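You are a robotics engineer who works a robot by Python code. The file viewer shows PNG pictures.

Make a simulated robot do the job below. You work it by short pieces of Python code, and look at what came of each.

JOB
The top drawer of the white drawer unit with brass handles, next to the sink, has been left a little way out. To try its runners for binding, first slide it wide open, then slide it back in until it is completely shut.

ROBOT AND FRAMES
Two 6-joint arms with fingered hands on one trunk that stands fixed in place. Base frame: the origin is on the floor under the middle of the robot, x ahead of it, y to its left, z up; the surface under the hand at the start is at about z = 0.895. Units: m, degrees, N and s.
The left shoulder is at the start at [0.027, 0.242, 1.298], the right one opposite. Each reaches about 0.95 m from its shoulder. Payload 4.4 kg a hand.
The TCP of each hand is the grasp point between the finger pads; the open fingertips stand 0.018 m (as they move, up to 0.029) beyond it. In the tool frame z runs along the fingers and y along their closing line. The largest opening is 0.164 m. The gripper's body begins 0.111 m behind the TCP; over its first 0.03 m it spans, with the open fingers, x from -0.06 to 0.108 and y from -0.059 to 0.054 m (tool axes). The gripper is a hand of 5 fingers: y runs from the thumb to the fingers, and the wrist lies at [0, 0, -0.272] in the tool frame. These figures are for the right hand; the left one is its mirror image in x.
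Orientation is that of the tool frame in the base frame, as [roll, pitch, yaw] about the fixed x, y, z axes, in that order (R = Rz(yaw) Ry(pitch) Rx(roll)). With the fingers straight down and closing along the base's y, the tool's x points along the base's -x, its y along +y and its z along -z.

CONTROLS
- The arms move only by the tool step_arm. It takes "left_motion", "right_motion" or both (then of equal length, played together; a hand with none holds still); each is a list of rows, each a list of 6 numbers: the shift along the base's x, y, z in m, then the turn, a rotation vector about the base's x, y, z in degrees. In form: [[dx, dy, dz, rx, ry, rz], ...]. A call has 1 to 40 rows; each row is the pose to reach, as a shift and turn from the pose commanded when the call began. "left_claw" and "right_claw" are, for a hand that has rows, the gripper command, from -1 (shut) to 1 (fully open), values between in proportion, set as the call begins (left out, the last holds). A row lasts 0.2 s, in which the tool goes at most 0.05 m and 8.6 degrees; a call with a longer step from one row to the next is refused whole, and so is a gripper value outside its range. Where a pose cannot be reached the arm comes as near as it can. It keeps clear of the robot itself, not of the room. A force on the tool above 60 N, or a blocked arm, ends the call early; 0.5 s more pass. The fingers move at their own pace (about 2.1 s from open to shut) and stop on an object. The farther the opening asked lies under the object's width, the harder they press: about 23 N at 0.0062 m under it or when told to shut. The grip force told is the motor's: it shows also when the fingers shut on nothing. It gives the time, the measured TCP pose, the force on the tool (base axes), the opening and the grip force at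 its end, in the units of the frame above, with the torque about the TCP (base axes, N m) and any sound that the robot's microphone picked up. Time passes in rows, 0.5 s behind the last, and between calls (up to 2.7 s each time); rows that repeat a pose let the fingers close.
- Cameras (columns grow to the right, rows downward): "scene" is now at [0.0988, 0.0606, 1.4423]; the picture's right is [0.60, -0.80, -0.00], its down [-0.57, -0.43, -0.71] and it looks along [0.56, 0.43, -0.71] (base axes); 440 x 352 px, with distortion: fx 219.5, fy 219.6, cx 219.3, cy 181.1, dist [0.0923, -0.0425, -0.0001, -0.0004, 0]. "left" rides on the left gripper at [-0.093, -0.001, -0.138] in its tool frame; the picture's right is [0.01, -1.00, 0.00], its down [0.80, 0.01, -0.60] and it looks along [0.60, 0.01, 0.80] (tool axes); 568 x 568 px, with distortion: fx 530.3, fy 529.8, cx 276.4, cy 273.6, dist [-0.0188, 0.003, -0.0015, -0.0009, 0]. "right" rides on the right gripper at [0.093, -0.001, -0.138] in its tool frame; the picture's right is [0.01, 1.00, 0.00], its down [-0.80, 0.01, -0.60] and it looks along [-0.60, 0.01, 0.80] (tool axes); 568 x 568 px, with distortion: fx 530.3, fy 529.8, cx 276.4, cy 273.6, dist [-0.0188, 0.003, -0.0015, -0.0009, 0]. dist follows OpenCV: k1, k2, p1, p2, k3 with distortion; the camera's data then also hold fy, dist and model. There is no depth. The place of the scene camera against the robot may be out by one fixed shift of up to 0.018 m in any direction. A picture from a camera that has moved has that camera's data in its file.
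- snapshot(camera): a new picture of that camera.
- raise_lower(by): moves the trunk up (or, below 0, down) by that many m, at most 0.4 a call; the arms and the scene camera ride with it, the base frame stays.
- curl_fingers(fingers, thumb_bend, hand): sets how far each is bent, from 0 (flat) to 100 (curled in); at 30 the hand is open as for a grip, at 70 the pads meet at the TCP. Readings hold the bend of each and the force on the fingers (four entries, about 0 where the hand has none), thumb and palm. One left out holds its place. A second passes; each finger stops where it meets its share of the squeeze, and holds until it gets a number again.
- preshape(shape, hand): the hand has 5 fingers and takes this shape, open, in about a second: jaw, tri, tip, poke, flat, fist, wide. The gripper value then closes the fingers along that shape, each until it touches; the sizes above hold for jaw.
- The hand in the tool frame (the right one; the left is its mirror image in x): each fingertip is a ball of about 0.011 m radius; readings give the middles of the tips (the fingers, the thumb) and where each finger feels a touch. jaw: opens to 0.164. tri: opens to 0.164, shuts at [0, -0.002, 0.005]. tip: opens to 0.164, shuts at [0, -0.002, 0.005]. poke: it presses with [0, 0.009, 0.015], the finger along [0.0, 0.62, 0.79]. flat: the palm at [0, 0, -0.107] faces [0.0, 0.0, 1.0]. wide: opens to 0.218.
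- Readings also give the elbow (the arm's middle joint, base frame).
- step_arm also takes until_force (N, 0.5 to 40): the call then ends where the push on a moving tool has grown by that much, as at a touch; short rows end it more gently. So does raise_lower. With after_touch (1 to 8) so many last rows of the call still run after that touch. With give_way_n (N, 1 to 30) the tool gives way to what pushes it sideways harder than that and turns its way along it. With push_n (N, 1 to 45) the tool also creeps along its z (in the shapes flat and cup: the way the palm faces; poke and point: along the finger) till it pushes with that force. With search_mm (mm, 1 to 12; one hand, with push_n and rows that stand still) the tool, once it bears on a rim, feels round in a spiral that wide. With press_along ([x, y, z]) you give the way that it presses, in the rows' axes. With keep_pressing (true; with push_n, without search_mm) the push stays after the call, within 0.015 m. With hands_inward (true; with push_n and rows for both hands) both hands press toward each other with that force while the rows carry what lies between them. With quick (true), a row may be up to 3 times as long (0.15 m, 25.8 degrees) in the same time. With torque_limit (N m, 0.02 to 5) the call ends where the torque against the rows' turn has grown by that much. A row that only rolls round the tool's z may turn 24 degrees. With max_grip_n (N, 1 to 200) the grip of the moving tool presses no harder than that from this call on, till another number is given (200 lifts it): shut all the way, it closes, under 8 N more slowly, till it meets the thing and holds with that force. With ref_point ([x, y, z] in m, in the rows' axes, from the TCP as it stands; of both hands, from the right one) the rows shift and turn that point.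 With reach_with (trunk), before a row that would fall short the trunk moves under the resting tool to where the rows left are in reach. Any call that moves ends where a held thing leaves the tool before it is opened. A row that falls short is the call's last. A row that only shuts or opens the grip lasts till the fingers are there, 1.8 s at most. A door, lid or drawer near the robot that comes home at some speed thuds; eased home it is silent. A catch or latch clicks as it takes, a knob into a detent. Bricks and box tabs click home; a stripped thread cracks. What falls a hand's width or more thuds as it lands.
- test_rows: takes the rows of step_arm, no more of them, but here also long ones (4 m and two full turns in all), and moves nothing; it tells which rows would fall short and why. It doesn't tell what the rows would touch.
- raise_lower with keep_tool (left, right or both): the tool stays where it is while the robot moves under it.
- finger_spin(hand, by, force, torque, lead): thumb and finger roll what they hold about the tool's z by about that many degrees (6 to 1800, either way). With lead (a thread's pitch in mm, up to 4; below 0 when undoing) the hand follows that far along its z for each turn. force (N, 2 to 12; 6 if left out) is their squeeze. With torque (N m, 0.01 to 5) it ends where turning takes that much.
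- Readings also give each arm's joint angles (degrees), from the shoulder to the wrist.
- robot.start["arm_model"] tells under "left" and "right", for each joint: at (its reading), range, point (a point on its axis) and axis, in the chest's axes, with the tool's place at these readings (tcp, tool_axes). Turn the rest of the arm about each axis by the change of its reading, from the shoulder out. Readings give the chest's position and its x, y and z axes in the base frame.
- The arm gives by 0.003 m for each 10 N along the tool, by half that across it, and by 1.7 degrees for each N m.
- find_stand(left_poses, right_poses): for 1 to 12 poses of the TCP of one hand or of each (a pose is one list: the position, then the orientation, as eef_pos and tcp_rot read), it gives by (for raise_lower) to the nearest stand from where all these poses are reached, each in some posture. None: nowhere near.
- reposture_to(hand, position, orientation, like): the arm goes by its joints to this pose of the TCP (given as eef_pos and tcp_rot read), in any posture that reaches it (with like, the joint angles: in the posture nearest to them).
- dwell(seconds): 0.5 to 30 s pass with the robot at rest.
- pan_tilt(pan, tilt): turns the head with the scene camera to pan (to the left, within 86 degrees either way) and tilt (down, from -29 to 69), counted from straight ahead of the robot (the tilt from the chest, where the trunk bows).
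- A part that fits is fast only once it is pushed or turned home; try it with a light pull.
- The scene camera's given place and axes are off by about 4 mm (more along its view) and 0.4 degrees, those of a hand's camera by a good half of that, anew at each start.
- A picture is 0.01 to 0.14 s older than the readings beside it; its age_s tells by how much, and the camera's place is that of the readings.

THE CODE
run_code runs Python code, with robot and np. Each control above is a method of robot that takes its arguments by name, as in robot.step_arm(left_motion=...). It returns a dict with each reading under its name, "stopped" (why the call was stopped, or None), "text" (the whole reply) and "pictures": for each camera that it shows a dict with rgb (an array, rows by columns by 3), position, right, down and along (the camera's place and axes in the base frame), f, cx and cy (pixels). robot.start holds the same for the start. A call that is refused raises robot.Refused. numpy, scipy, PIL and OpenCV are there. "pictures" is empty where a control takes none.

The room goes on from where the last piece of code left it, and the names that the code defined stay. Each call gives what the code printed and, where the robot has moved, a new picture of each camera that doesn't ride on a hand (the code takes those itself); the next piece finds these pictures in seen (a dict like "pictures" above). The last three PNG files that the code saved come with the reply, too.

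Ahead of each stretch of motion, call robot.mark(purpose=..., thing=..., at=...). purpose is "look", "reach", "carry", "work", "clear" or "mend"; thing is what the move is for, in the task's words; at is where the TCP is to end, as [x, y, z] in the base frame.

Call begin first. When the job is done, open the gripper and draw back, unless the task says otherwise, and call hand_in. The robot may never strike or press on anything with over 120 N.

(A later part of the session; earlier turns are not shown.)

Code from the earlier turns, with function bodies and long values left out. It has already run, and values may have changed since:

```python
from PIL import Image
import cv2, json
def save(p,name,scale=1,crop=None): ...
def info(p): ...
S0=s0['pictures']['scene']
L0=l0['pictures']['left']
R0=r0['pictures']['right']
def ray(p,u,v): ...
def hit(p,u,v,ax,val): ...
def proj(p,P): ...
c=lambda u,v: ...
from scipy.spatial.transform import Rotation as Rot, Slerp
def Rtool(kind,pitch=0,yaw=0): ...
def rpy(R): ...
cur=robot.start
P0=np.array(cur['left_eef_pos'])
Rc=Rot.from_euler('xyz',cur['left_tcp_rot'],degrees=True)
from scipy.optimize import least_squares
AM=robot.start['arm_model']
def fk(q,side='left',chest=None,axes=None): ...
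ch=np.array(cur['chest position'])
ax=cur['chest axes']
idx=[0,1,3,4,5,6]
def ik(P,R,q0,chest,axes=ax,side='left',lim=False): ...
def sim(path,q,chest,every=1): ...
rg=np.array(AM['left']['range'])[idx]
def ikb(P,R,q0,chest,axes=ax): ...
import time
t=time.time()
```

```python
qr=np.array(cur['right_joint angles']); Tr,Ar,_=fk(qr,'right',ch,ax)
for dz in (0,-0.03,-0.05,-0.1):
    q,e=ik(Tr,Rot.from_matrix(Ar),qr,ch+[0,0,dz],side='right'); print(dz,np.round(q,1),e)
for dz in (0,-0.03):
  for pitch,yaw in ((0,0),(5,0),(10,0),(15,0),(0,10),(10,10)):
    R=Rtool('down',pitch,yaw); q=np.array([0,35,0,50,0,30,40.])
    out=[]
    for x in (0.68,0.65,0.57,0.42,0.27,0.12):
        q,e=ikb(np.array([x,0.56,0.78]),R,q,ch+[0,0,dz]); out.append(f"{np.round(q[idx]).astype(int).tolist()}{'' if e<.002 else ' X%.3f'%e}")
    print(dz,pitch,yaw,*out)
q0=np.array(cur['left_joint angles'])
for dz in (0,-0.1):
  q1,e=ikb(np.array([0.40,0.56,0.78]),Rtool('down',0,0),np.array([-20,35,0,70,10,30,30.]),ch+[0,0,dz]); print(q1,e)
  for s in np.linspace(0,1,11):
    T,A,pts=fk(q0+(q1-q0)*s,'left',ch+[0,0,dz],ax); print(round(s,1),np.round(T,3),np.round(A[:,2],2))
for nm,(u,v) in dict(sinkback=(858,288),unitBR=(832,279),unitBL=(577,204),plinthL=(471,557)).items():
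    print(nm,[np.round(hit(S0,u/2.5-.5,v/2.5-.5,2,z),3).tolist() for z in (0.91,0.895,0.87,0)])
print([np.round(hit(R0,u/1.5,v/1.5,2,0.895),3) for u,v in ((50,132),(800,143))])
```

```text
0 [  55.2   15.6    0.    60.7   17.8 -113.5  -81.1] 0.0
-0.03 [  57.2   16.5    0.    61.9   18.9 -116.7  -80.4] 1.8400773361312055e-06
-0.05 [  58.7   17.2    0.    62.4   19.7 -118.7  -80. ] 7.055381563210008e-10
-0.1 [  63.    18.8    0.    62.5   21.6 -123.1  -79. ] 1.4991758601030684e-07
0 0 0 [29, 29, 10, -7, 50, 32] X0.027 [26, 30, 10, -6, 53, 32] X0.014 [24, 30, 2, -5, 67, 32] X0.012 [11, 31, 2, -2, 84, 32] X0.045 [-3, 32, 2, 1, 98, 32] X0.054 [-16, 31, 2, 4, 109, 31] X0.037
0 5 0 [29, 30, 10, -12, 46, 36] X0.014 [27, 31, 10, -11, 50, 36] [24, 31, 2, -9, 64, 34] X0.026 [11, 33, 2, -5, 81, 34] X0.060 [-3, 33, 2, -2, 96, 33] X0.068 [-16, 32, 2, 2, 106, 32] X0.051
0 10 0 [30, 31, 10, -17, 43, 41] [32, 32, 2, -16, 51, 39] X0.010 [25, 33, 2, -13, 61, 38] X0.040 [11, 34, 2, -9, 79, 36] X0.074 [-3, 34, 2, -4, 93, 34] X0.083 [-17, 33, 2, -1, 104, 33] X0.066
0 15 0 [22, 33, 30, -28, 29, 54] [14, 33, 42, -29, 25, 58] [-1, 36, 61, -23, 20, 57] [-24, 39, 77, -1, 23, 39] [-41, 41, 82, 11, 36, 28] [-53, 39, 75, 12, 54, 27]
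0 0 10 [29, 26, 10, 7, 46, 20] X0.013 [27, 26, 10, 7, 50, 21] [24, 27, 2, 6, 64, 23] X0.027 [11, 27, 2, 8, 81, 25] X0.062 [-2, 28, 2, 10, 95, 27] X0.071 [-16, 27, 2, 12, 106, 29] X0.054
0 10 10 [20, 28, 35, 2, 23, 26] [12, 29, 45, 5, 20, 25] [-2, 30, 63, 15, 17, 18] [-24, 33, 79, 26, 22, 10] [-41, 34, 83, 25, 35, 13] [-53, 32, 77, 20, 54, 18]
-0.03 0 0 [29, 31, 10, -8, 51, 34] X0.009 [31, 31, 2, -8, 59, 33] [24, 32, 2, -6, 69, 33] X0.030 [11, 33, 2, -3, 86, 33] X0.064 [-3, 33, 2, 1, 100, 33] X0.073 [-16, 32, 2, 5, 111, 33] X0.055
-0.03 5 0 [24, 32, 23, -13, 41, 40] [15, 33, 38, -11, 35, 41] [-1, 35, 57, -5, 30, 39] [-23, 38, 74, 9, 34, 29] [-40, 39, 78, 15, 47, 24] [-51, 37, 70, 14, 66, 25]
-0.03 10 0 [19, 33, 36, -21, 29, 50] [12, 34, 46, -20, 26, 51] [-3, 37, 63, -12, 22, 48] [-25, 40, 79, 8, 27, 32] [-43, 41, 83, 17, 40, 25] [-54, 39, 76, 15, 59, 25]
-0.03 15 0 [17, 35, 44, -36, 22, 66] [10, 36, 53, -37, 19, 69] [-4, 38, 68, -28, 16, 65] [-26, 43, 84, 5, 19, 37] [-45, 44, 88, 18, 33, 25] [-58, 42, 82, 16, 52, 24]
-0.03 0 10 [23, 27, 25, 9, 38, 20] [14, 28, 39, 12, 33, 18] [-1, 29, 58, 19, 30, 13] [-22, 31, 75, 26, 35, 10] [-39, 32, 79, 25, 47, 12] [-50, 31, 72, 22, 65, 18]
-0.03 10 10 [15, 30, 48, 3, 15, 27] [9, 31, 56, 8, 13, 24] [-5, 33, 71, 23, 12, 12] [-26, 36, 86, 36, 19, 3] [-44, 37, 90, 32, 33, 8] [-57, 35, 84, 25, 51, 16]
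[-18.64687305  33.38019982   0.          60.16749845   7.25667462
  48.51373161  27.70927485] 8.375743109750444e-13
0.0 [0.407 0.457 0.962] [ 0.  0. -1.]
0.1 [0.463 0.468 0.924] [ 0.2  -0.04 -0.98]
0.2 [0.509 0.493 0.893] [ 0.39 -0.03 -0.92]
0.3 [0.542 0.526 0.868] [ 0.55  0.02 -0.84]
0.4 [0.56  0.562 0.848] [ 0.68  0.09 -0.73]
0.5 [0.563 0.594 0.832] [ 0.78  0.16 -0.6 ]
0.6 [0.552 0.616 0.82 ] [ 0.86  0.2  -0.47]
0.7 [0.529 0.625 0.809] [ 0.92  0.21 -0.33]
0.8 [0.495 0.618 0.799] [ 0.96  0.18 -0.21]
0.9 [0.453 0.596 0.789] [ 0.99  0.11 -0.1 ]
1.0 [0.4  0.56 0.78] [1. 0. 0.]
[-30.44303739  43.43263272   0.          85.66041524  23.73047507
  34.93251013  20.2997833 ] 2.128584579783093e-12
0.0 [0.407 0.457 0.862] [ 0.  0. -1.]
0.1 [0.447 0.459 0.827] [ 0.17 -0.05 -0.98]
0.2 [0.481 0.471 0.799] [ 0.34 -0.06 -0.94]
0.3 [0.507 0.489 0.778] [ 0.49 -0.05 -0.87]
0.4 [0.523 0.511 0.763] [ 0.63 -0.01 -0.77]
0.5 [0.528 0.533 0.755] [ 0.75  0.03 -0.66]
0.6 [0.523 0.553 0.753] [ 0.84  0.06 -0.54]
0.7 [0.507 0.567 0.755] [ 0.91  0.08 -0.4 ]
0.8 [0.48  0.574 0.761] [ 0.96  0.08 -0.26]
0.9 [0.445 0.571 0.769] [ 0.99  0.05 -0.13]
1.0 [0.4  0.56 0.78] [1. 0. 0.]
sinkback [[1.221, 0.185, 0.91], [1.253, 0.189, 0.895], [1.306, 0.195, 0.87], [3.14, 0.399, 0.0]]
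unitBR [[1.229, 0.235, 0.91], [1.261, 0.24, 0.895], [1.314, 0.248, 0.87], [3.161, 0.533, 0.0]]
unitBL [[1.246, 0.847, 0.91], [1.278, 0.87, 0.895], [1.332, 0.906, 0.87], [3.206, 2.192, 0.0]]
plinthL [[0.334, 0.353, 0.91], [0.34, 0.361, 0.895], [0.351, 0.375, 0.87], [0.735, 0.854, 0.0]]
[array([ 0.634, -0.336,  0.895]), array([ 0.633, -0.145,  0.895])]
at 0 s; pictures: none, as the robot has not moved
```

```python
Tm,Am,_=fk(q0,'left',ch,ax); off=P0-Tm; print(off)
Pg=np.array([0.43,0.56,0.79]); Rg=Rtool('down',0,0)
q1,e=ikb(Pg-off,Rg,np.array([-20,35,0,60,10,40,30.]),ch); print(q1,e)
N=28
ease=lambda t:0.5*(t*t*(3-2*t))+0.5*t
rows=[];q=q0.copy();prevP=P0;prevR=Rc
for i in range(1,N+1):
    s=ease(i/N)
    P=P0+(Pg-P0)*s
    q[4:]=q0[4:]+(q1[4:]-q0[4:])*s
    def f(x):
        qq=q.copy(); qq[[0,1,3]]=x; return fk(qq,'left',ch,ax)[0]+off-P
    r=least_squares(f,q[[0,1,3]]); q[[0,1,3]]=r.x
    T,A,pts=fk(q,'left',ch,ax); R=Rot.from_matrix(A)
    if i==N: R=Rg
    rows.append(list(P-P0)+list((R*Rc.inv()).as_rotvec(degrees=True)))
    print(i,np.round(q[idx]),np.round(P,3),np.round(A[:,2],2),'step',round(np.degrees((R*prevR.inv()).magnitude()),1),'elb',np.round(pts[3],2),round(np.linalg.norm(r.fun),4))
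    prevR=R
ext=[list(np.array([x,0.56,0.78])-P0)+rows[-1][3:] for x in (0.5,0.58,0.45,0.3,0.15,0.4,0.6,0.64,0.66,0.68)]
print(robot.test_rows(left_motion=rows+ext)['text'])
```

```text
[ 0.00524604  0.0028416  -0.00461594]
[-17.80178111  34.08635284   0.          63.58293742   7.777793
  44.25319572  27.69273903] 8.504982809619503e-14
1 [   9.   62.  112.   65. -106.  111.] [0.413 0.461 0.954] [ 0.04  0.02 -1.  ] step 3.8 elb [0.1  0.55 1.14] 0.0
2 [   7.   64.  115.   64. -102.  109.] [0.413 0.464 0.95 ] [ 0.09  0.04 -1.  ] step 4.0 elb [0.08 0.56 1.15] 0.0
3 [  4.  65. 117.  62. -98. 106.] [0.414 0.466 0.946] [ 0.14  0.06 -0.99] step 4.4 elb [0.07 0.56 1.15] 0.0
4 [  1.  67. 119.  60. -94. 104.] [0.414 0.469 0.941] [ 0.19  0.08 -0.98] step 4.6 elb [0.06 0.57 1.16] 0.0
5 [ -2.  68. 120.  59. -89. 101.] [0.415 0.473 0.936] [ 0.24  0.09 -0.97] step 4.9 elb [0.04 0.57 1.16] 0.0
6 [ -5.  70. 122.  57. -84.  98.] [0.415 0.476 0.93 ] [ 0.29  0.1  -0.95] step 5.0 elb [0.03 0.57 1.17] 0.0
7 [ -9.  71. 123.  54. -78.  95.] [0.416 0.48  0.924] [ 0.34  0.11 -0.94] step 5.2 elb [0.02 0.58 1.18] 0.0
8 [-12.  72. 123.  52. -72.  92.] [0.417 0.484 0.917] [ 0.38  0.1  -0.92] step 5.3 elb [0.   0.58 1.19] 0.0
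9 [-16.  73. 123.  50. -66.  88.] [0.417 0.488 0.91 ] [ 0.43  0.1  -0.9 ] step 5.4 elb [-0.01  0.58  1.2 ] 0.0
10 [-19.  74. 123.  47. -59.  85.] [0.418 0.492 0.903] [ 0.48  0.09 -0.87] step 5.4 elb [-0.02  0.58  1.2 ] 0.0
11 [-23.  74. 122.  45. -53.  81.] [0.419 0.496 0.896] [ 0.53  0.07 -0.84] step 5.3 elb [-0.03  0.58  1.21] 0.0
12 [-26.  74. 121.  42. -46.  77.] [0.42  0.501 0.889] [ 0.58  0.06 -0.81] step 5.2 elb [-0.04  0.58  1.21] 0.0
13 [-28.  72. 119.  40. -39.  74.] [0.42  0.505 0.881] [ 0.63  0.04 -0.78] step 5.0 elb [-0.06  0.58  1.2 ] 0.0
14 [-30.  70. 117.  37. -32.  70.] [0.421 0.51  0.874] [ 0.68  0.01 -0.73] step 4.9 elb [-0.07  0.57  1.19] 0.0
15 [-32.  67. 115.  34. -26.  66.] [0.422 0.514 0.866] [ 0.74 -0.   -0.67] step 4.9 elb [-0.08  0.56  1.18] 0.0
16 [-33.  63. 112.  32. -19.  62.] [0.423 0.519 0.859] [ 0.79 -0.01 -0.61] step 5.1 elb [-0.1   0.55  1.16] 0.0
17 [-33.  58. 108.  29. -12.  59.] [0.424 0.523 0.852] [ 0.84 -0.01 -0.54] step 5.2 elb [-0.11  0.53  1.14] 0.0
18 [-32.  53. 105.  27.  -5.  55.] [0.424 0.527 0.844] [ 0.89 -0.   -0.46] step 5.2 elb [-0.12  0.51  1.12] 0.0
19 [-32.  49. 101.  24.   1.  52.] [0.425 0.532 0.837] [ 0.92  0.01 -0.39] step 5.1 elb [-0.12  0.5   1.1 ] 0.0
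20 [-31.  45.  97.  22.   7.  48.] [0.426 0.536 0.831] [ 0.95  0.03 -0.31] step 5.0 elb [-0.12  0.48  1.08] 0.0
21 [-29.  42.  92.  20.  13.  45.] [0.426 0.54  0.824] [ 0.97  0.04 -0.25] step 4.8 elb [-0.12  0.47  1.06] 0.0
22 [-28.  39.  88.  18.  19.  42.] [0.427 0.543 0.818] [ 0.98  0.04 -0.19] step 4.7 elb [-0.11  0.46  1.05] 0.0
23 [-26.  38.  83.  15.  24.  39.] [0.428 0.547 0.812] [ 0.99  0.04 -0.14] step 4.6 elb [-0.11  0.45  1.04] 0.0
24 [-24.  36.  79.  14.  29.  36.] [0.428 0.55  0.807] [ 0.99  0.04 -0.1 ] step 4.4 elb [-0.1   0.45  1.03] 0.0
25 [-22.  35.  75.  12.  34.  34.] [0.429 0.553 0.802] [ 1.    0.03 -0.07] step 4.1 elb [-0.09  0.44  1.03] 0.0
26 [-21.  35.  71.  10.  38.  31.] [0.429 0.556 0.797] [ 1.    0.02 -0.04] step 3.8 elb [-0.08  0.44  1.02] 0.0
27 [-19.  34.  67.   9.  41.  29.] [0.43  0.558 0.793] [ 1.    0.01 -0.02] step 3.3 elb [-0.07  0.44  1.02] 0.0
28 [-18.  34.  64.   8.  44.  28.] [0.43 0.56 0.79] [1. 0. 0.] step 2.8 elb [-0.06  0.44  1.01] 0.0
left hand would fall short: row 36, 37, 38 (row 36: the arm is stretched; short by 0.021 m and 0.0 degrees; the last pose is in reach with the trunk moved by -0.15 m; with reach_with the robot looks for a place from which the rows are in reach)
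left fingertips at the last pose, as now bent (base frame): [[0.684, 0.516, 0.875], [0.684, 0.545, 0.875], [0.684, 0.573, 0.875], [0.684, 0.602, 0.875], [0.681, 0.559, 0.685]]
at 0 s; pictures: scene
```

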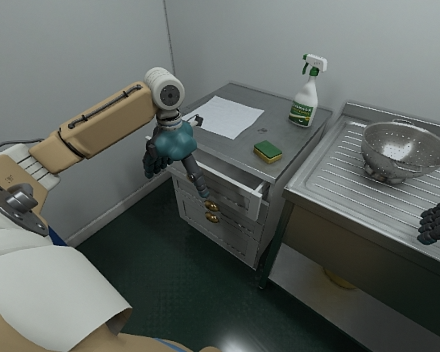

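```python
robot.mark(purpose='reach',thing='handle of the top drawer',at=Pg.tolist())
r=robot.step_arm(left_motion=rows,left_claw=0.1); print(r['text'])
L1=robot.snapshot(camera='left')['pictures']['left']; print(info(L1))
S1=robot.snapshot(camera='scene')['pictures']['scene']; print(info(S1))
save(L1,'l1.png',1.8); save(S1,'s1.png',5,(130,90,330,290))
```

```text
clock: 7.1
left_eef_pos: [0.4299, 0.5599, 0.7927]
left_tcp_rot: [90.1, -0.2, 89.9]
left_wrist_force: [0.3, -0.3, 0.6]
left_torque: [-0.01, -0.02, 0.03]
left_width: 0.0914
left_grip_force: 0.1
left_shape: jaw
left_bend: [48.0, 48.0]
left_finger forces: [0.0, 0.1, 0.0, 0.0, 0.0, 0.0]
left_fingertips: [[-0.0428, 0.0559, 0.0067], [-0.0141, 0.056, 0.0074], [0.0144, 0.0553, 0.0065], [0.0424, 0.0556, 0.0072], [-0.0002, -0.0593, 0.0039]]
left_joint angles: [-17.8, 34.3, 0.0, 63.8, 7.9, 44.2, 27.6]
left_elbow: [-0.062, 0.4373, 1.0132]
right_eef_pos: [0.6613, -0.2419, 0.9612]
right_tcp_rot: [-179.7, -0.2, -180.0]
right_wrist_force: [0.6, -0.7, -0.4]
right_torque: [0.02, 0.0, 0.02]
right_width: 0.1638
right_grip_force: 0.0
right_shape: jaw
right_bend: [30.0, 30.0]
right_finger forces: [0.0, 0.0, 0.1, 0.0, 0.1, 0.0]
right_fingertips: [[0.0429, 0.0924, 0.0063], [0.0142, 0.0934, 0.0072], [-0.0143, 0.0921, 0.0072], [-0.0432, 0.0923, 0.0073], [-0.0005, -0.0956, 0.0042]]
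right_joint angles: [55.4, 15.5, 0.0, 60.0, 17.7, -113.3, -81.2]
right_elbow: [0.3478, -0.2814, 1.1321]
left joints allow a turn about the tool's z of: [200.0, -140.0]
trunk travel left (down, up): [-0.55, 0.192]
chest position: [0.0096, 0.0035, 1.2978]
chest axes: [[0.9999, 0.0, -0.0151], [0.0, 1.0, -0.002], [0.0151, 0.002, 0.9999]]
head pan, tilt: [37.2, 44.7]
{'position': [0.2908, 0.4684, 0.7915], 'right': [-0.0019, 0.0138, -0.9999], 'down': [-0.5979, 0.8015, 0.0122], 'along': [0.8016, 0.5978, 0.0067], 'f': 530.3, 'cx': 276.4, 'cy': 273.6, 'fy': 529.8, 'dist': [-0.0188, 0.003, -0.0015, -0.0009, 0.0], 'model': 'radial', 'age_s': 0.088}
{'position': [0.0969, 0.0603, 1.4424], 'right': [0.604, -0.797, -0.0015], 'down': [-0.5643, -0.4264, -0.707], 'along': [0.5628, 0.4279, -0.7072], 'f': 219.5, 'cx': 219.3, 'cy': 181.1, 'fy': 219.6, 'dist': [0.0923, -0.0425, -0.0001, -0.0004, 0.0], 'model': 'radial', 'age_s': 0.089}
at 7 s; pictures: scene, l1.png, s1.png
```

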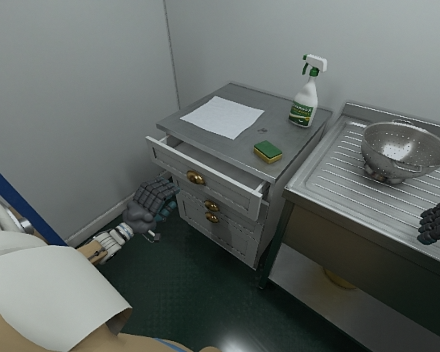

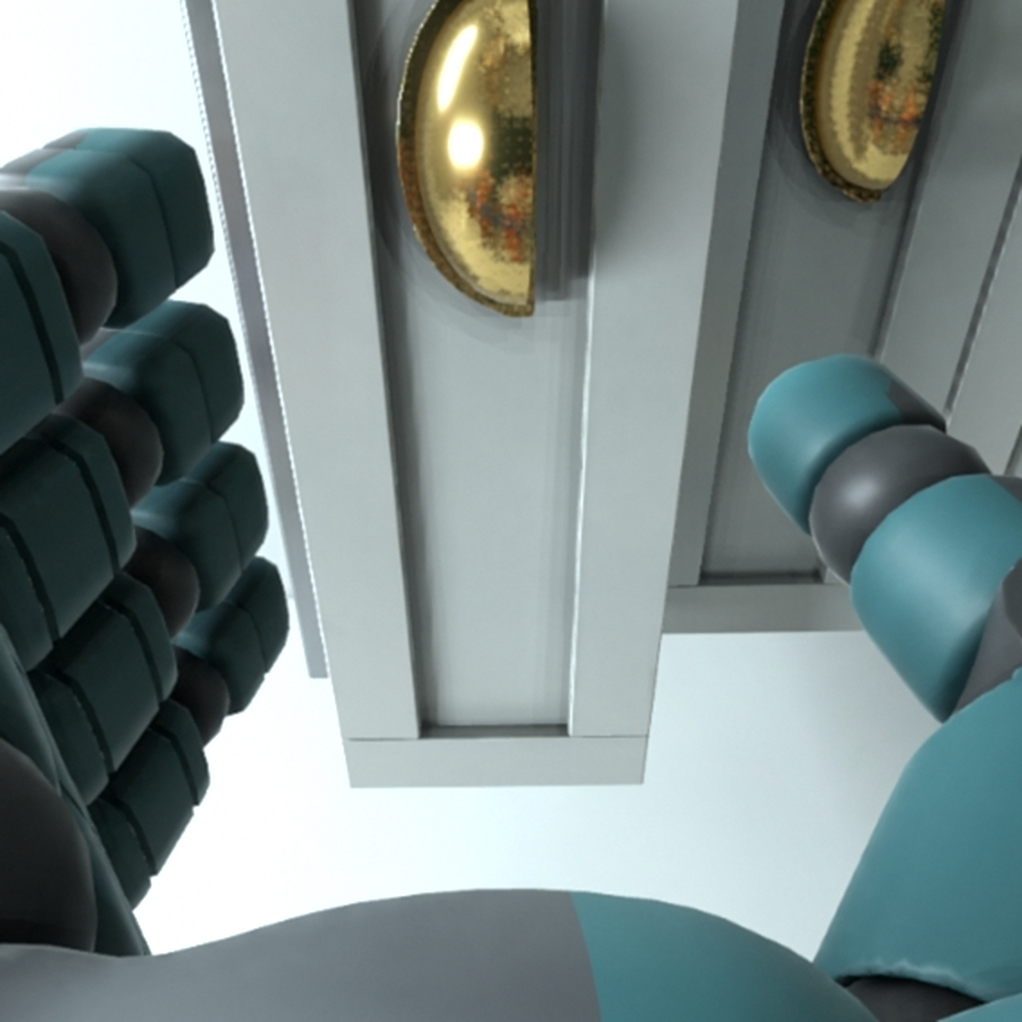

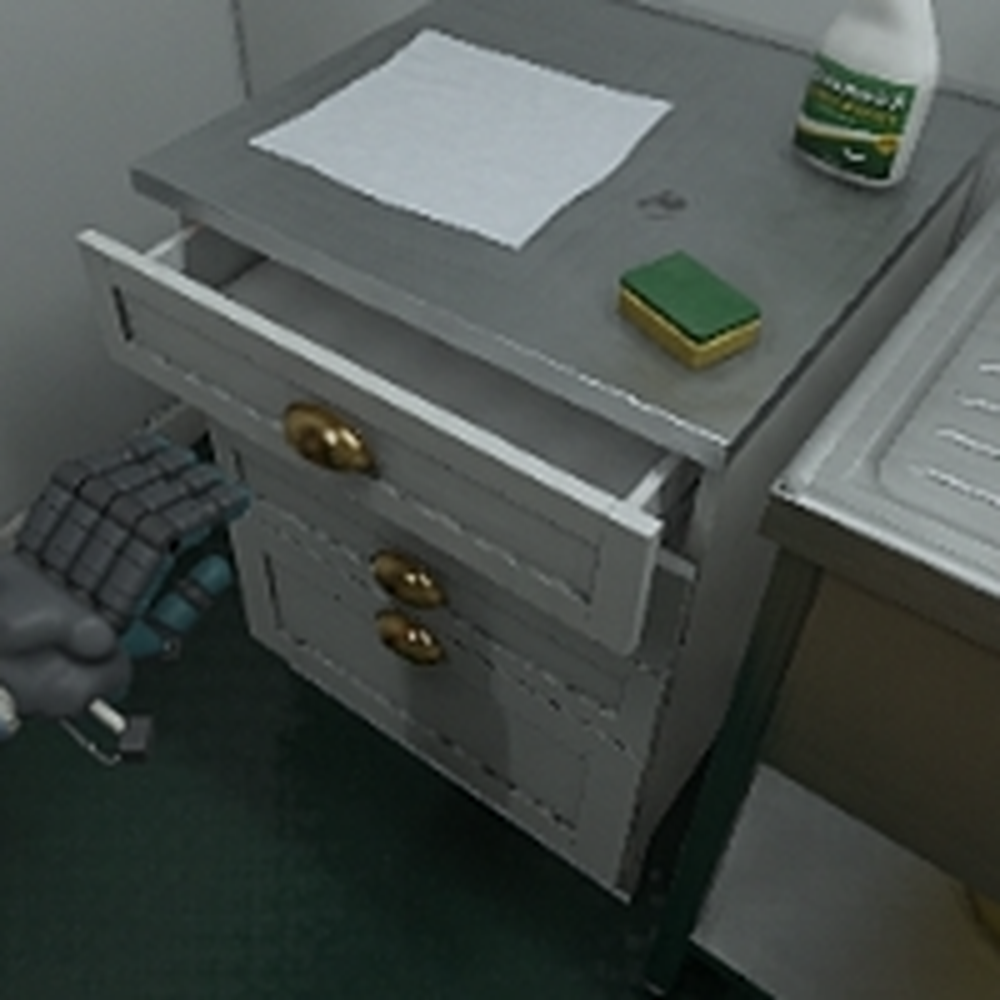

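```python
def tri(obs):
    A=np.zeros((3,3));b=np.zeros(3);rs=[]
    for p,u,v in obs:
        o,d=ray(p,u,v); M=np.eye(3)-np.outer(d,d); A+=M; b+=M@o; rs.append((o,M))
    X=np.linalg.solve(A,b); return X,[round(float(np.linalg.norm(M@(X-o))),4) for o,M in rs]
h=lambda u,v:(u/1.8-.5,v/1.8-.5)
for nm,(a,b) in dict(TL=((352,787),(78,236)),BL=((643,783),(113,357)),pTL=((420,739),(112,283)),ctr=((308,678),(131,168)),cupL=((533,316),(285,432))).items():
    X,e=tri([(L1,*h(*a)),(S1,*c(*b))]); print(nm,np.round(X,4),e)
for x in (0.59,0.60,0.61,0.62):
    print(x)
    for nm,a in dict(TL=(352,787),BL=(643,783),top0=(213,0),bot0=(738,0),railT0=(348,0),railB0=(604,0),cupL=(533,316),cuptop=(398,140)).items():
        print('  ',nm,np.round(hit(L1,*h(*a),0,x),4),end='')
    print()
    for nm,a in dict(TL=(78,236),BL=(113,357),TR=(648,535),BR=(632,655),cupR=(377,473)).items():
        print('  S',nm,np.round(hit(S1,*c(*a),0,x),4),end='')
    print()
save(L1,'l1c.png',5,(190,0,370,200))
fr=[robot.snapshot(camera='scene')['pictures']['scene']['rgb'].astype(float) for i in range(4)]
A=dict(S1); A['rgb']=np.clip(255*(np.mean(fr,0)/255)**0.7,0,255)
save(A,'a.png',9,(140,120,275,230))
```

```text
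TL [0.5772 0.8549 0.8668] [0.0028, 0.0028]
BL [0.5754 0.852  0.7265] [0.0027, 0.0027]
pTL [0.576  0.8188 0.8315] [0.0023, 0.0023]
ctr [0.6524 0.8591 0.9002] [0.0034, 0.0034]
cupL [0.5625 0.5983 0.7806] [0.0037, 0.0037]
0.59
   TL [0.59   0.8772 0.8711]   BL [0.59   0.8765 0.723 ]   top0 [0.59   0.5162 0.8723]   bot0 [0.59   0.5182 0.7236]   railT0 [0.59   0.5168 0.8341]   railB0 [0.59   0.5178 0.7617]   cupL [0.59   0.6157 0.7811]   cuptop [0.59   0.5558 0.8229]
  S TL [0.59   0.8706 0.8539]  S BL [0.59   0.8709 0.7076]  S TR [0.59   0.2583 0.8523]  S BR [0.59   0.2528 0.7113]  S cupR [0.59   0.514  0.7568]
0.6
   TL [0.6    0.8909 0.8738]   BL [0.6    0.8901 0.7207]   top0 [0.6    0.5178 0.875 ]   bot0 [0.6    0.5199 0.7214]   railT0 [0.6    0.5184 0.8355]   railB0 [0.6    0.5194 0.7607]   cupL [0.6    0.6206 0.7807]   cuptop [0.6    0.5588 0.8239]
  S TL [0.6    0.8871 0.8419]  S BL [0.6    0.8873 0.6927]  S TR [0.6    0.2624 0.8404]  S BR [0.6    0.2567 0.6965]  S cupR [0.6    0.5232 0.7429]
0.61
   TL [0.61   0.9046 0.8764]   BL [0.61   0.9038 0.7185]   top0 [0.61   0.5194 0.8777]   bot0 [0.61   0.5215 0.7191]   railT0 [0.61   0.52   0.8369]   railB0 [0.61   0.5211 0.7597]   cupL [0.61   0.6255 0.7804]   cuptop [0.61   0.5617 0.825 ]
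  S TL [0.61   0.9035 0.83  ]  S BL [0.61   0.9038 0.6778]  S TR [0.61   0.2664 0.8284]  S BR [0.61   0.2607 0.6817]  S cupR [0.61   0.5324 0.729 ]
0.62
   TL [0.62   0.9182 0.8791]   BL [0.62   0.9174 0.7162]   top0 [0.62   0.521  0.8804]   bot0 [0.62   0.5232 0.7168]   railT0 [0.62   0.5217 0.8383]   railB0 [0.62   0.5227 0.7587]   cupL [0.62   0.6304 0.78  ]   cuptop [0.62   0.5646 0.826 ]
  S TL [0.62   0.9199 0.8181]  S BL [0.62   0.9202 0.6629]  S TR [0.62   0.2704 0.8164]  S BR [0.62   0.2646 0.6668]  S cupR [0.62   0.5416 0.7151]
at 7 s; pictures: l1c.png, a.png
```

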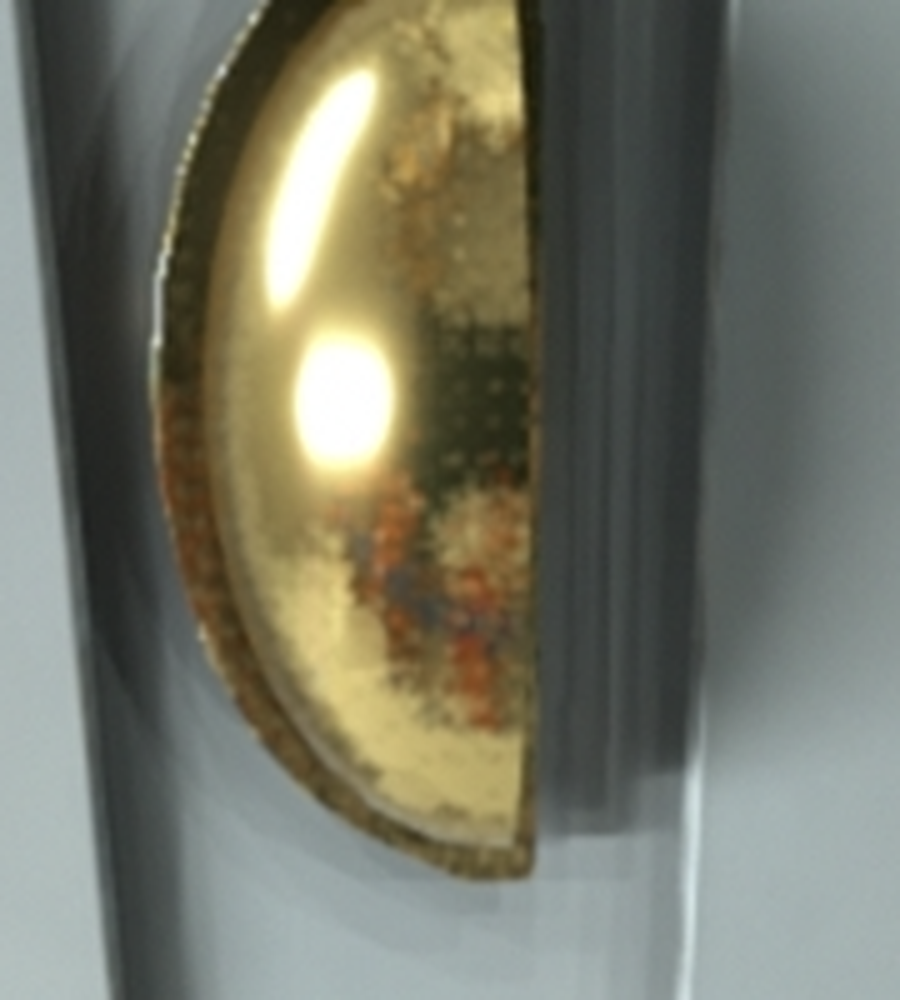

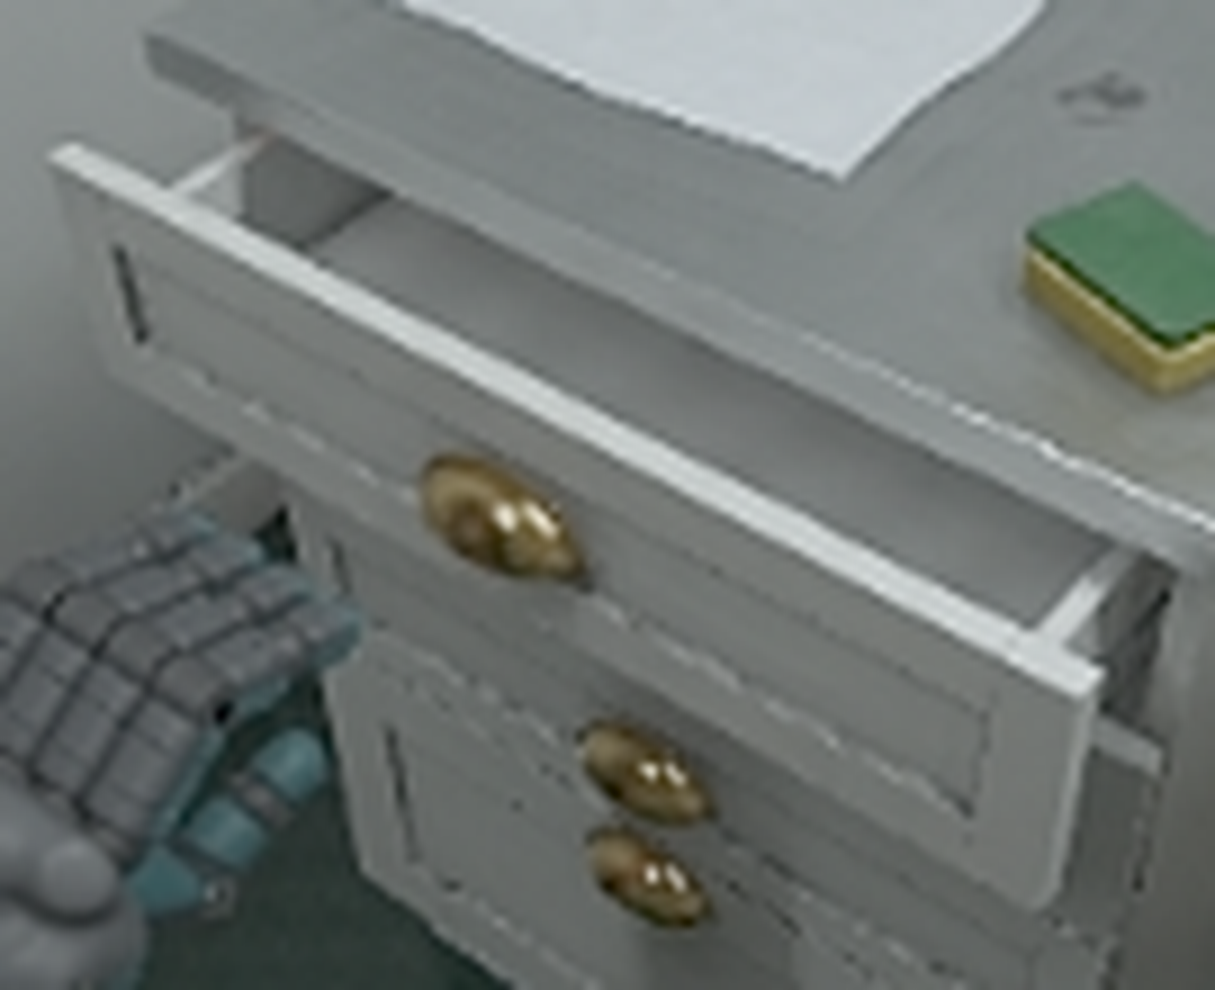

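```python
for nm,a in dict(d2L=(663,633),d2L2=(863,631),TL=(352,787)).items(): print(nm,np.round(hit(L1,*h(*a),1,0.854),4))
# cup depth from the second drawer's cup: lip silhouette
import itertools
def cupdraw(p,xw,yc,zl,a,b,d,img,sc,off=(0,0),col=(255,0,0)):
    t=np.linspace(0,np.pi,40)
    for Q in (np.c_[xw-d*np.sin(t),yc+a*np.cos(t),zl+0*t],np.c_[xw+0*t,yc+a*np.cos(t),zl+b*np.sin(t)],np.c_[xw-d*np.sin(t/2),yc+0*t,zl+b*np.cos(t/2)]):
        uv=(proj(p,Q)+.5-np.array(off))*sc
        cv2.polylines(img,[uv.astype(np.int32)],False,col,1)
im=np.array(Image.fromarray(L1['rgb']).crop((190,0,568,220)).resize((378*3,220*3),Image.LANCZOS))
cupdraw(L1,0.582,0.553,0.781,0.051,0.037,0.028,im,3,(190,0))
Image.fromarray(im).save('ov.png')
chn=np.array(r['chest position']); qr=np.array(r['right_joint angles']); Tr,Ar,_=fk(qr,'right',chn,ax)
for tilt in (8,12,15):
  for dz in (0,-0.09):
    q,e=ik(Tr,Rot.from_euler('y',-tilt,degrees=True)*Rot.from_matrix(Ar),qr,chn+[0,0,dz],side='right'); print(tilt,dz,np.round(q,1),round(e,4), np.round(fk(q,'right',chn+[0,0,dz],ax)[2][3],2))
print(robot.find_stand(left_poses=[[x,0.553,0.798,90,0,90] for x in (0.15,0.4,0.675)])['text'])
```

```text
d2L [0.6741 0.854  0.7033]
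d2L2 [0.6735 0.854  0.5904]
TL [0.573  0.854  0.8666]
8 0 [  48.8   15.2    0.    72.9   16.6 -111.5  -79.8] 0.0 [ 0.32 -0.29  1.1 ]
8 -0.09 [  56.2   18.4    0.    74.8   20.8 -120.5  -77.4] 0.0 [ 0.35 -0.3   1.05]
12 0 [  45.8   14.9    0.    78.3   15.8 -109.9  -79.4] 0.0 [ 0.31 -0.29  1.08]
12 -0.09 [  53.4   18.3    0.    80.3   20.3 -119.1  -76.7] 0.0 [ 0.34 -0.3   1.04]
15 0 [  43.6   14.7    0.    82.1   15.1 -108.4  -79.2] 0.0 [ 0.3  -0.29  1.07]
15 -0.09 [  51.4   18.2    0.    84.1   19.8 -117.9  -76.3] 0.0 [ 0.33 -0.3   1.03]
by: -0.1
at 7 s; pictures: scene, ov.png
```

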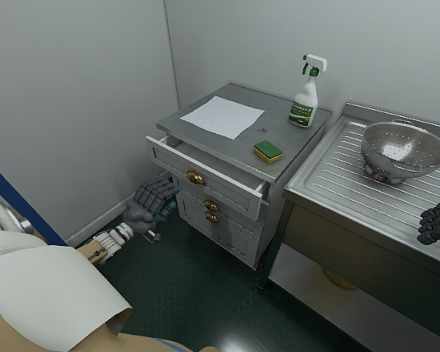

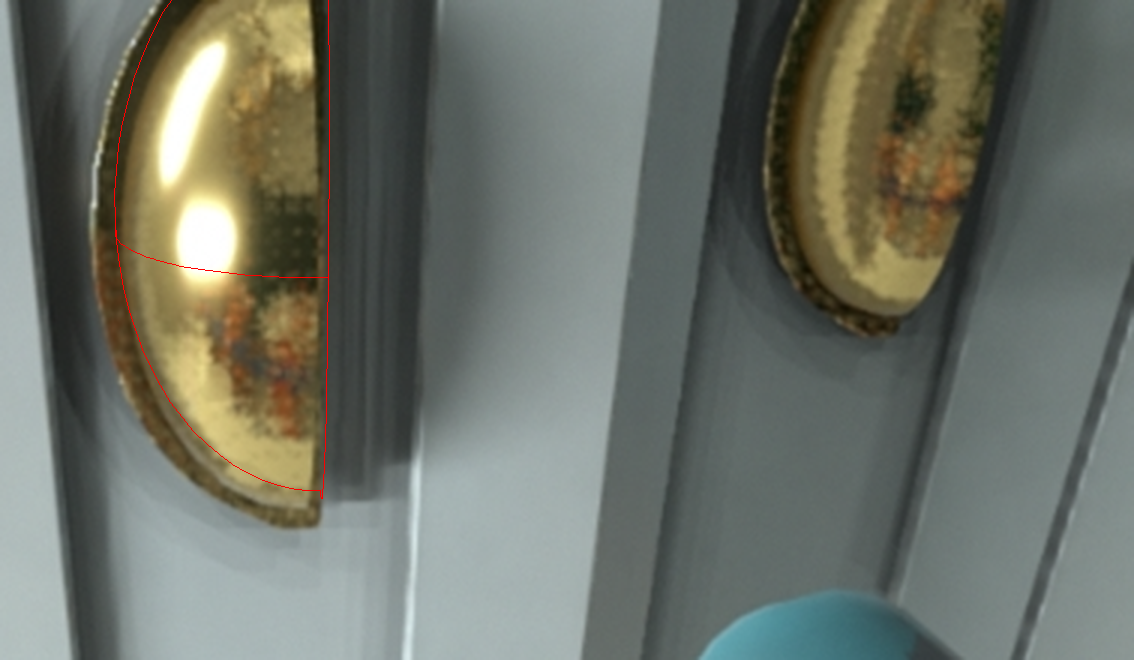

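```python
for nm,a,z in (('colbase',(960,455),0.895),('rimnear',(985,403),1.02),('rimleft',(905,335),1.02),('rimright',(1098,392),1.02),('rimnear',(985,403),1.0),('rimright',(1098,392),1.0)):
    print(nm,np.round(hit(S0,a[0]/2.5,a[1]/2.5,2,z),3))
for tilt,dx in ((15,0.04),(20,0.03),(20,0.02),(25,0.0),(25,0.02),(30,0)):
    q,e=ik(Tr+[dx,0,0.005],Rot.from_euler('y',-tilt,degrees=True)*Rot.from_matrix(Ar),qr,chn+[0,0,-0.09],side='right'); print(tilt,dx,np.round(q,1),round(e,4))
R1=robot.snapshot(camera='right')['pictures']['right']
for dz in (-0.07,-0.09):
    q=np.array(r['left_joint angles'])
    for x in (0.5,0.56,0.66,0.675,0.4,0.2,0.15):
        q,e=ikb(np.array([x,0.554,0.798])-off,Rg,q,chn+[0,0,dz]); print(dz,x,np.round(q[idx]),round(e,4))
```

```text
colbase [ 0.865 -0.056  0.895]
rimnear [ 0.798 -0.034  1.02 ]
rimleft [0.894 0.071 1.02 ]
rimright [ 0.895 -0.131  1.02 ]
rimnear [ 0.831 -0.039  1.   ]
rimright [ 0.933 -0.141  1.   ]
15 0.04 [  57.1   18.3    0.    72.5   18.8 -112.3  -78.6] 0.0
20 0.03 [  52.1   18.1    0.    82.1   18.2 -111.8  -77.3] 0.0
20 0.02 [  50.8   18.2    0.    84.9   18.4 -113.2  -76.8] 0.0
25 0.0 [  45.1   17.9    0.    95.5   17.5 -113.   -75.6] 0.0
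25 0.02 [  47.3   17.8    0.    90.5   17.2 -110.4  -76.5] 0.0
30 0 [  41.7   17.3    0.   100.4   15.8 -109.6  -75.7] 0.0
-0.07 0.5 [-17.  39.  78.  14.  28.  26.] 0.0
-0.07 0.56 [-7. 38. 71.  7. 26. 31.] 0.0
-0.07 0.66 [10. 34. 53. -5. 28. 39.] 0.0
-0.07 0.675 [13. 34. 49. -7. 29. 39.] 0.0
-0.07 0.4 [-30.  42.  86.  22.  35.  20.] 0.0
-0.07 0.2 [-52.  42.  86.  23.  57.  19.] 0.0
-0.07 0.15 [-56.  41.  83.  22.  63.  20.] 0.0
-0.09 0.5 [-18.  41.  83.  18.  26.  24.] 0.0
-0.09 0.56 [-9. 39. 76. 10. 23. 30.] 0.0
-0.09 0.66 [ 8. 36. 59. -5. 24. 40.] 0.0
-0.09 0.675 [11. 35. 55. -7. 25. 41.] 0.0
-0.09 0.4 [-32.  44.  90.  27.  33.  17.] 0.0
-0.09 0.2 [-55.  44.  90.  27.  56.  17.] 0.0
-0.09 0.15 [-59.  43.  87.  25.  62.  19.] 0.0
at 7 s; pictures: none, as the robot has not moved
```

```python
def line(d,rv=(0,0,0),n=6):
    return [list(np.array(d,float)*ease(i/n))+list(np.array(rv,float)*ease(i/n)) for i in range(1,n+1)]
def brief(r):
    for k in ('stopped','clock','left_eef_pos','left_tcp_rot','left_wrist_force','left_torque','left_width','left_grip_force','left_bend','left_finger forces','left_fingertips','left_joint angles','right_eef_pos','right_wrist_force'): print(k,r.get(k))
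Pn=np.array([0.495,0.554,0.798])
robot.mark(purpose='reach',thing='handle of the top drawer',at=Pn.tolist())
r=robot.step_arm(left_motion=line(Pn-np.array(r['left_eef_pos']),(0,0.2,0.1),6),right_motion=line((0.02,0,0.005),(0,-22,0),6)); brief(r); print(r['right_joint angles'])
if not r['stopped']:
    r=robot.raise_lower(by=-0.08,keep_tool='both'); print(r['text'])
L2=robot.snapshot(camera='left')['pictures']['left']; print(info(L2))
S2=robot.snapshot(camera='scene')['pictures']['scene']; print(info(S2))
save(L2,'l2.png',1.8); save(S2,'s2.png',5,(130,70,330,270))
```

```text
stopped None
clock 9.5
left_eef_pos [0.4924, 0.5537, 0.7977]
left_tcp_rot [90.1, -0.2, 89.9]
left_wrist_force [-0.3, -0.1, -0.7]
left_torque [0.03, -0.02, -0.01]
left_width 0.0914
left_grip_force 0.1
left_bend [48.0, 48.0]
left_finger forces [0.0, 0.0, 0.0, 0.0, 0.0, 0.0]
left_fingertips [[-0.0428, 0.0559, 0.0067], [-0.0141, 0.056, 0.0074], [0.0144, 0.0553, 0.0065], [0.0424, 0.0556, 0.0072], [-0.0002, -0.0593, 0.0039]]
left_joint angles [-10.1, 33.3, 0.0, 60.3, 4.8, 40.2, 29.1]
right_eef_pos [0.68, -0.2428, 0.9667]
right_wrist_force [0.2, -0.3, 0.1]
[41.8, 14.6, 0.0, 85.0, 13.7, -102.8, -79.2]
clock: 11.3
left_eef_pos: [0.492, 0.5535, 0.7979]
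left_tcp_rot: [90.1, -0.2, 89.9]
left_wrist_force: [0.8, -0.1, -0.3]
left_torque: [0.0, 0.0, -0.04]
left_width: 0.0914
left_grip_force: 0.0
left_shape: jaw
left_bend: [48.0, 48.0]
left_finger forces: [0.0, 0.0, 0.0, 0.1, 0.1, 0.0]
left_fingertips: [[-0.0428, 0.0559, 0.0067], [-0.0141, 0.056, 0.0074], [0.0144, 0.0553, 0.0065], [0.0424, 0.0556, 0.0072], [-0.0002, -0.0593, 0.0039]]
left_joint angles: [-18.1, 40.8, 0.0, 81.1, 17.5, 28.2, 23.8]
left_elbow: [-0.0578, 0.4709, 0.9621]
right_eef_pos: [0.681, -0.2423, 0.9667]
right_tcp_rot: [-179.9, 21.7, 179.9]
right_wrist_force: [0.6, 0.0, 0.1]
right_torque: [0.02, 0.01, 0.0]
right_width: 0.1638
right_grip_force: 0.1
right_shape: jaw
right_bend: [30.0, 30.0]
right_finger forces: [0.1, 0.1, 0.0, 0.1, 0.1, 0.0]
right_fingertips: [[0.0429, 0.0924, 0.0063], [0.0142, 0.0934, 0.0072], [-0.0143, 0.0921, 0.0072], [-0.0432, 0.0923, 0.0073], [-0.0005, -0.0956, 0.0042]]
right_joint angles: [49.0, 18.2, 0.0, 88.4, 17.9, -112.1, -76.4]
right_elbow: [0.328, -0.3093, 1.0214]
trunk travel left (down, up): [-0.47, 0.272]
chest position: [0.0138, 0.0028, 1.2189]
chest axes: [[0.9995, -0.0001, -0.0325], [0.0, 1.0, -0.002], [0.0325, 0.002, 0.9995]]
head pan, tilt: [37.2, 44.7]
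{'position': [0.3547, 0.4607, 0.7961], 'right': [-0.0008, 0.0135, -0.9999], 'down': [-0.5982, 0.8013, 0.0114], 'along': [0.8014, 0.5982, 0.0075], 'f': 530.3, 'cx': 276.4, 'cy': 273.6, 'fy': 529.8, 'dist': [-0.0188, 0.003, -0.0015, -0.0009, 0.0], 'model': 'radial', 'age_s': 0.087}
{'position': [0.1028, 0.0602, 1.3638], 'right': [0.6041, -0.7969, -0.0015], 'down': [-0.5643, -0.4264, -0.707], 'along': [0.5628, 0.4279, -0.7072], 'f': 219.5, 'cx': 219.3, 'cy': 181.1, 'fy': 219.6, 'dist': [0.0923, -0.0425, -0.0001, -0.0004, 0.0], 'model': 'radial', 'age_s': 0.087}
at 11 s; pictures: scene, l2.png, s2.png
```

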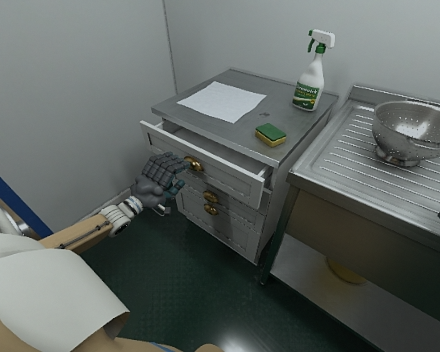

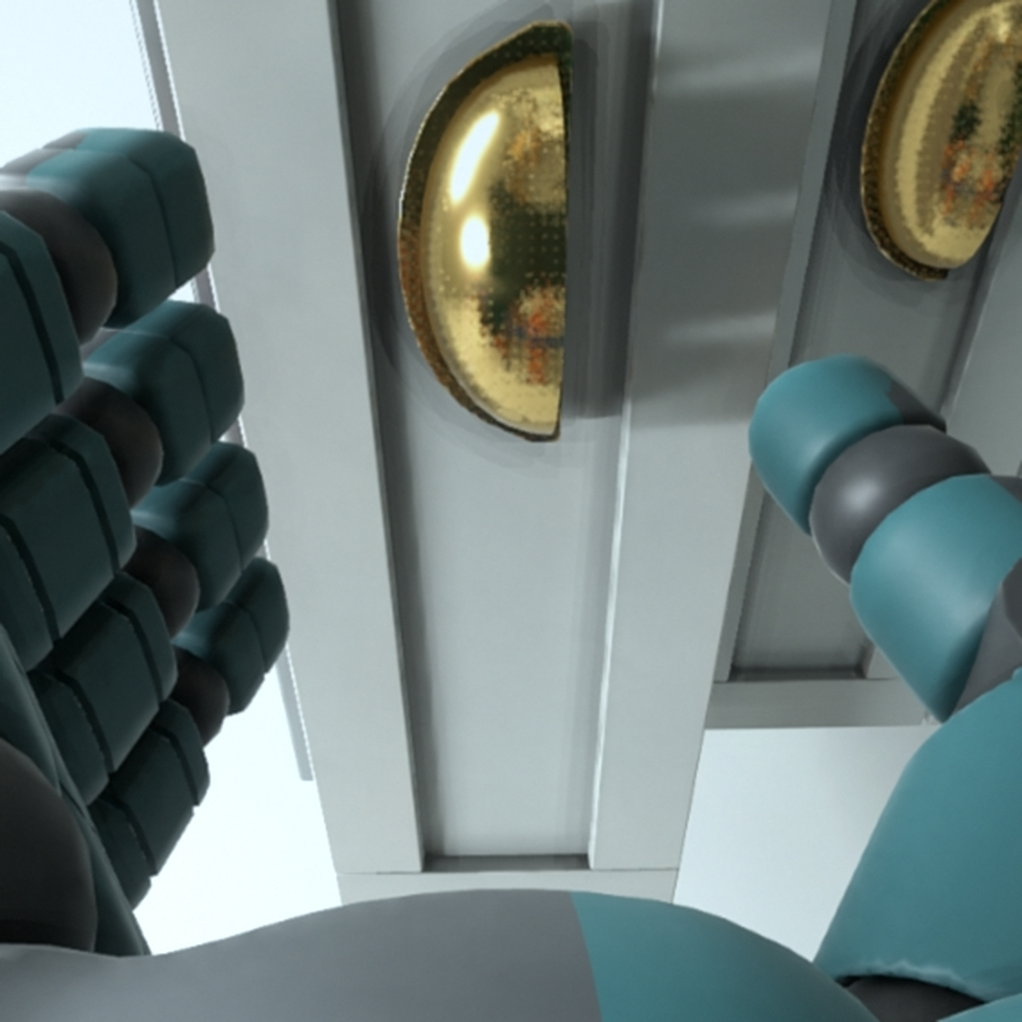

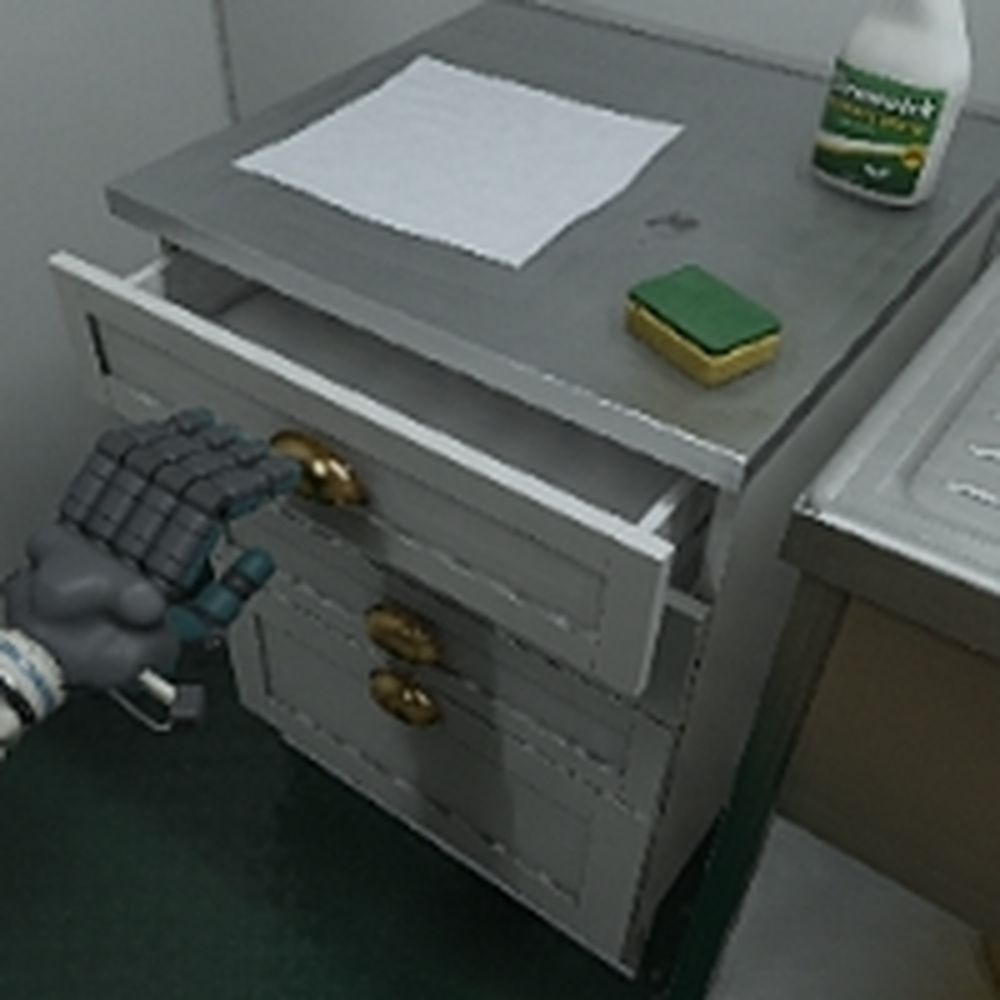

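```python
for nm,(a,b) in dict(pTL=((420,739),(422,872)),pBL=((570,736),(594,869)),seamT=((346,740),(336,874)),seamB=((648,736),(677,869)),panelTL=((424,724),(427,856)),panelBL=((567,725),(587,855)),cupL=((533,316),(557,439)),d2p=((699,585),(728,681)),ctr=((308,678),(302,779))).items():
    X,e=tri([(L1,*h(*a)),(L2,*h(*b))]); print(nm,np.round(X,4),e)
for x in (0.574,0.578,0.582):
    print(x,[ (nm,np.round(hit(L2,*h(*a),0,x),4).tolist()) for nm,a in dict(cupL=(557,439),cupR=(571,24),top=(398,245),railT=(358,245),railB=(640,245),seamT=(336,874)).items()])
save(L2,'l2c.png',4,(190,0,400,260))
save(L2,'l2d.png',6,(440,0,568,170))
```

```text
pTL [0.5793 0.8265 0.8327] [0.0002, 0.0002]
pBL [0.5784 0.8242 0.7617] [0.0008, 0.0008]
seamT [0.5768 0.8235 0.8675] [0.0009, 0.0009]
seamB [0.5794 0.8264 0.7259] [0.0, 0.0]
panelTL [0.5822 0.8193 0.8305] [0.0001, 0.0001]
panelBL [0.5861 0.8258 0.7633] [0.0001, 0.0001]
cupL [0.5846 0.613  0.7812] [0.0001, 0.0001]
d2p [0.684  0.8268 0.6844] [0.0001, 0.0001]
ctr [0.6642 0.877  0.9047] [0.0005, 0.0005]
0.574 [('cupL', [0.574, 0.6059, 0.7818]), ('cupR', [0.574, 0.5015, 0.7812]), ('top', [0.574, 0.5496, 0.8212]), ('railT', [0.574, 0.5495, 0.8308]), ('railB', [0.574, 0.5504, 0.7631]), ('seamT', [0.574, 0.8189, 0.8675])]
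0.578 [('cupL', [0.578, 0.6086, 0.7815]), ('cupR', [0.578, 0.5022, 0.7809]), ('top', [0.578, 0.5512, 0.8217]), ('railT', [0.578, 0.5511, 0.8315]), ('railB', [0.578, 0.552, 0.7625]), ('seamT', [0.578, 0.8255, 0.8688])]
0.582 [('cupL', [0.582, 0.6112, 0.7813]), ('cupR', [0.582, 0.503, 0.7806]), ('top', [0.582, 0.5528, 0.8221]), ('railT', [0.582, 0.5527, 0.8321]), ('railB', [0.582, 0.5536, 0.7619]), ('seamT', [0.582, 0.832, 0.8701])]
at 11 s; pictures: l2c.png, l2d.png
```

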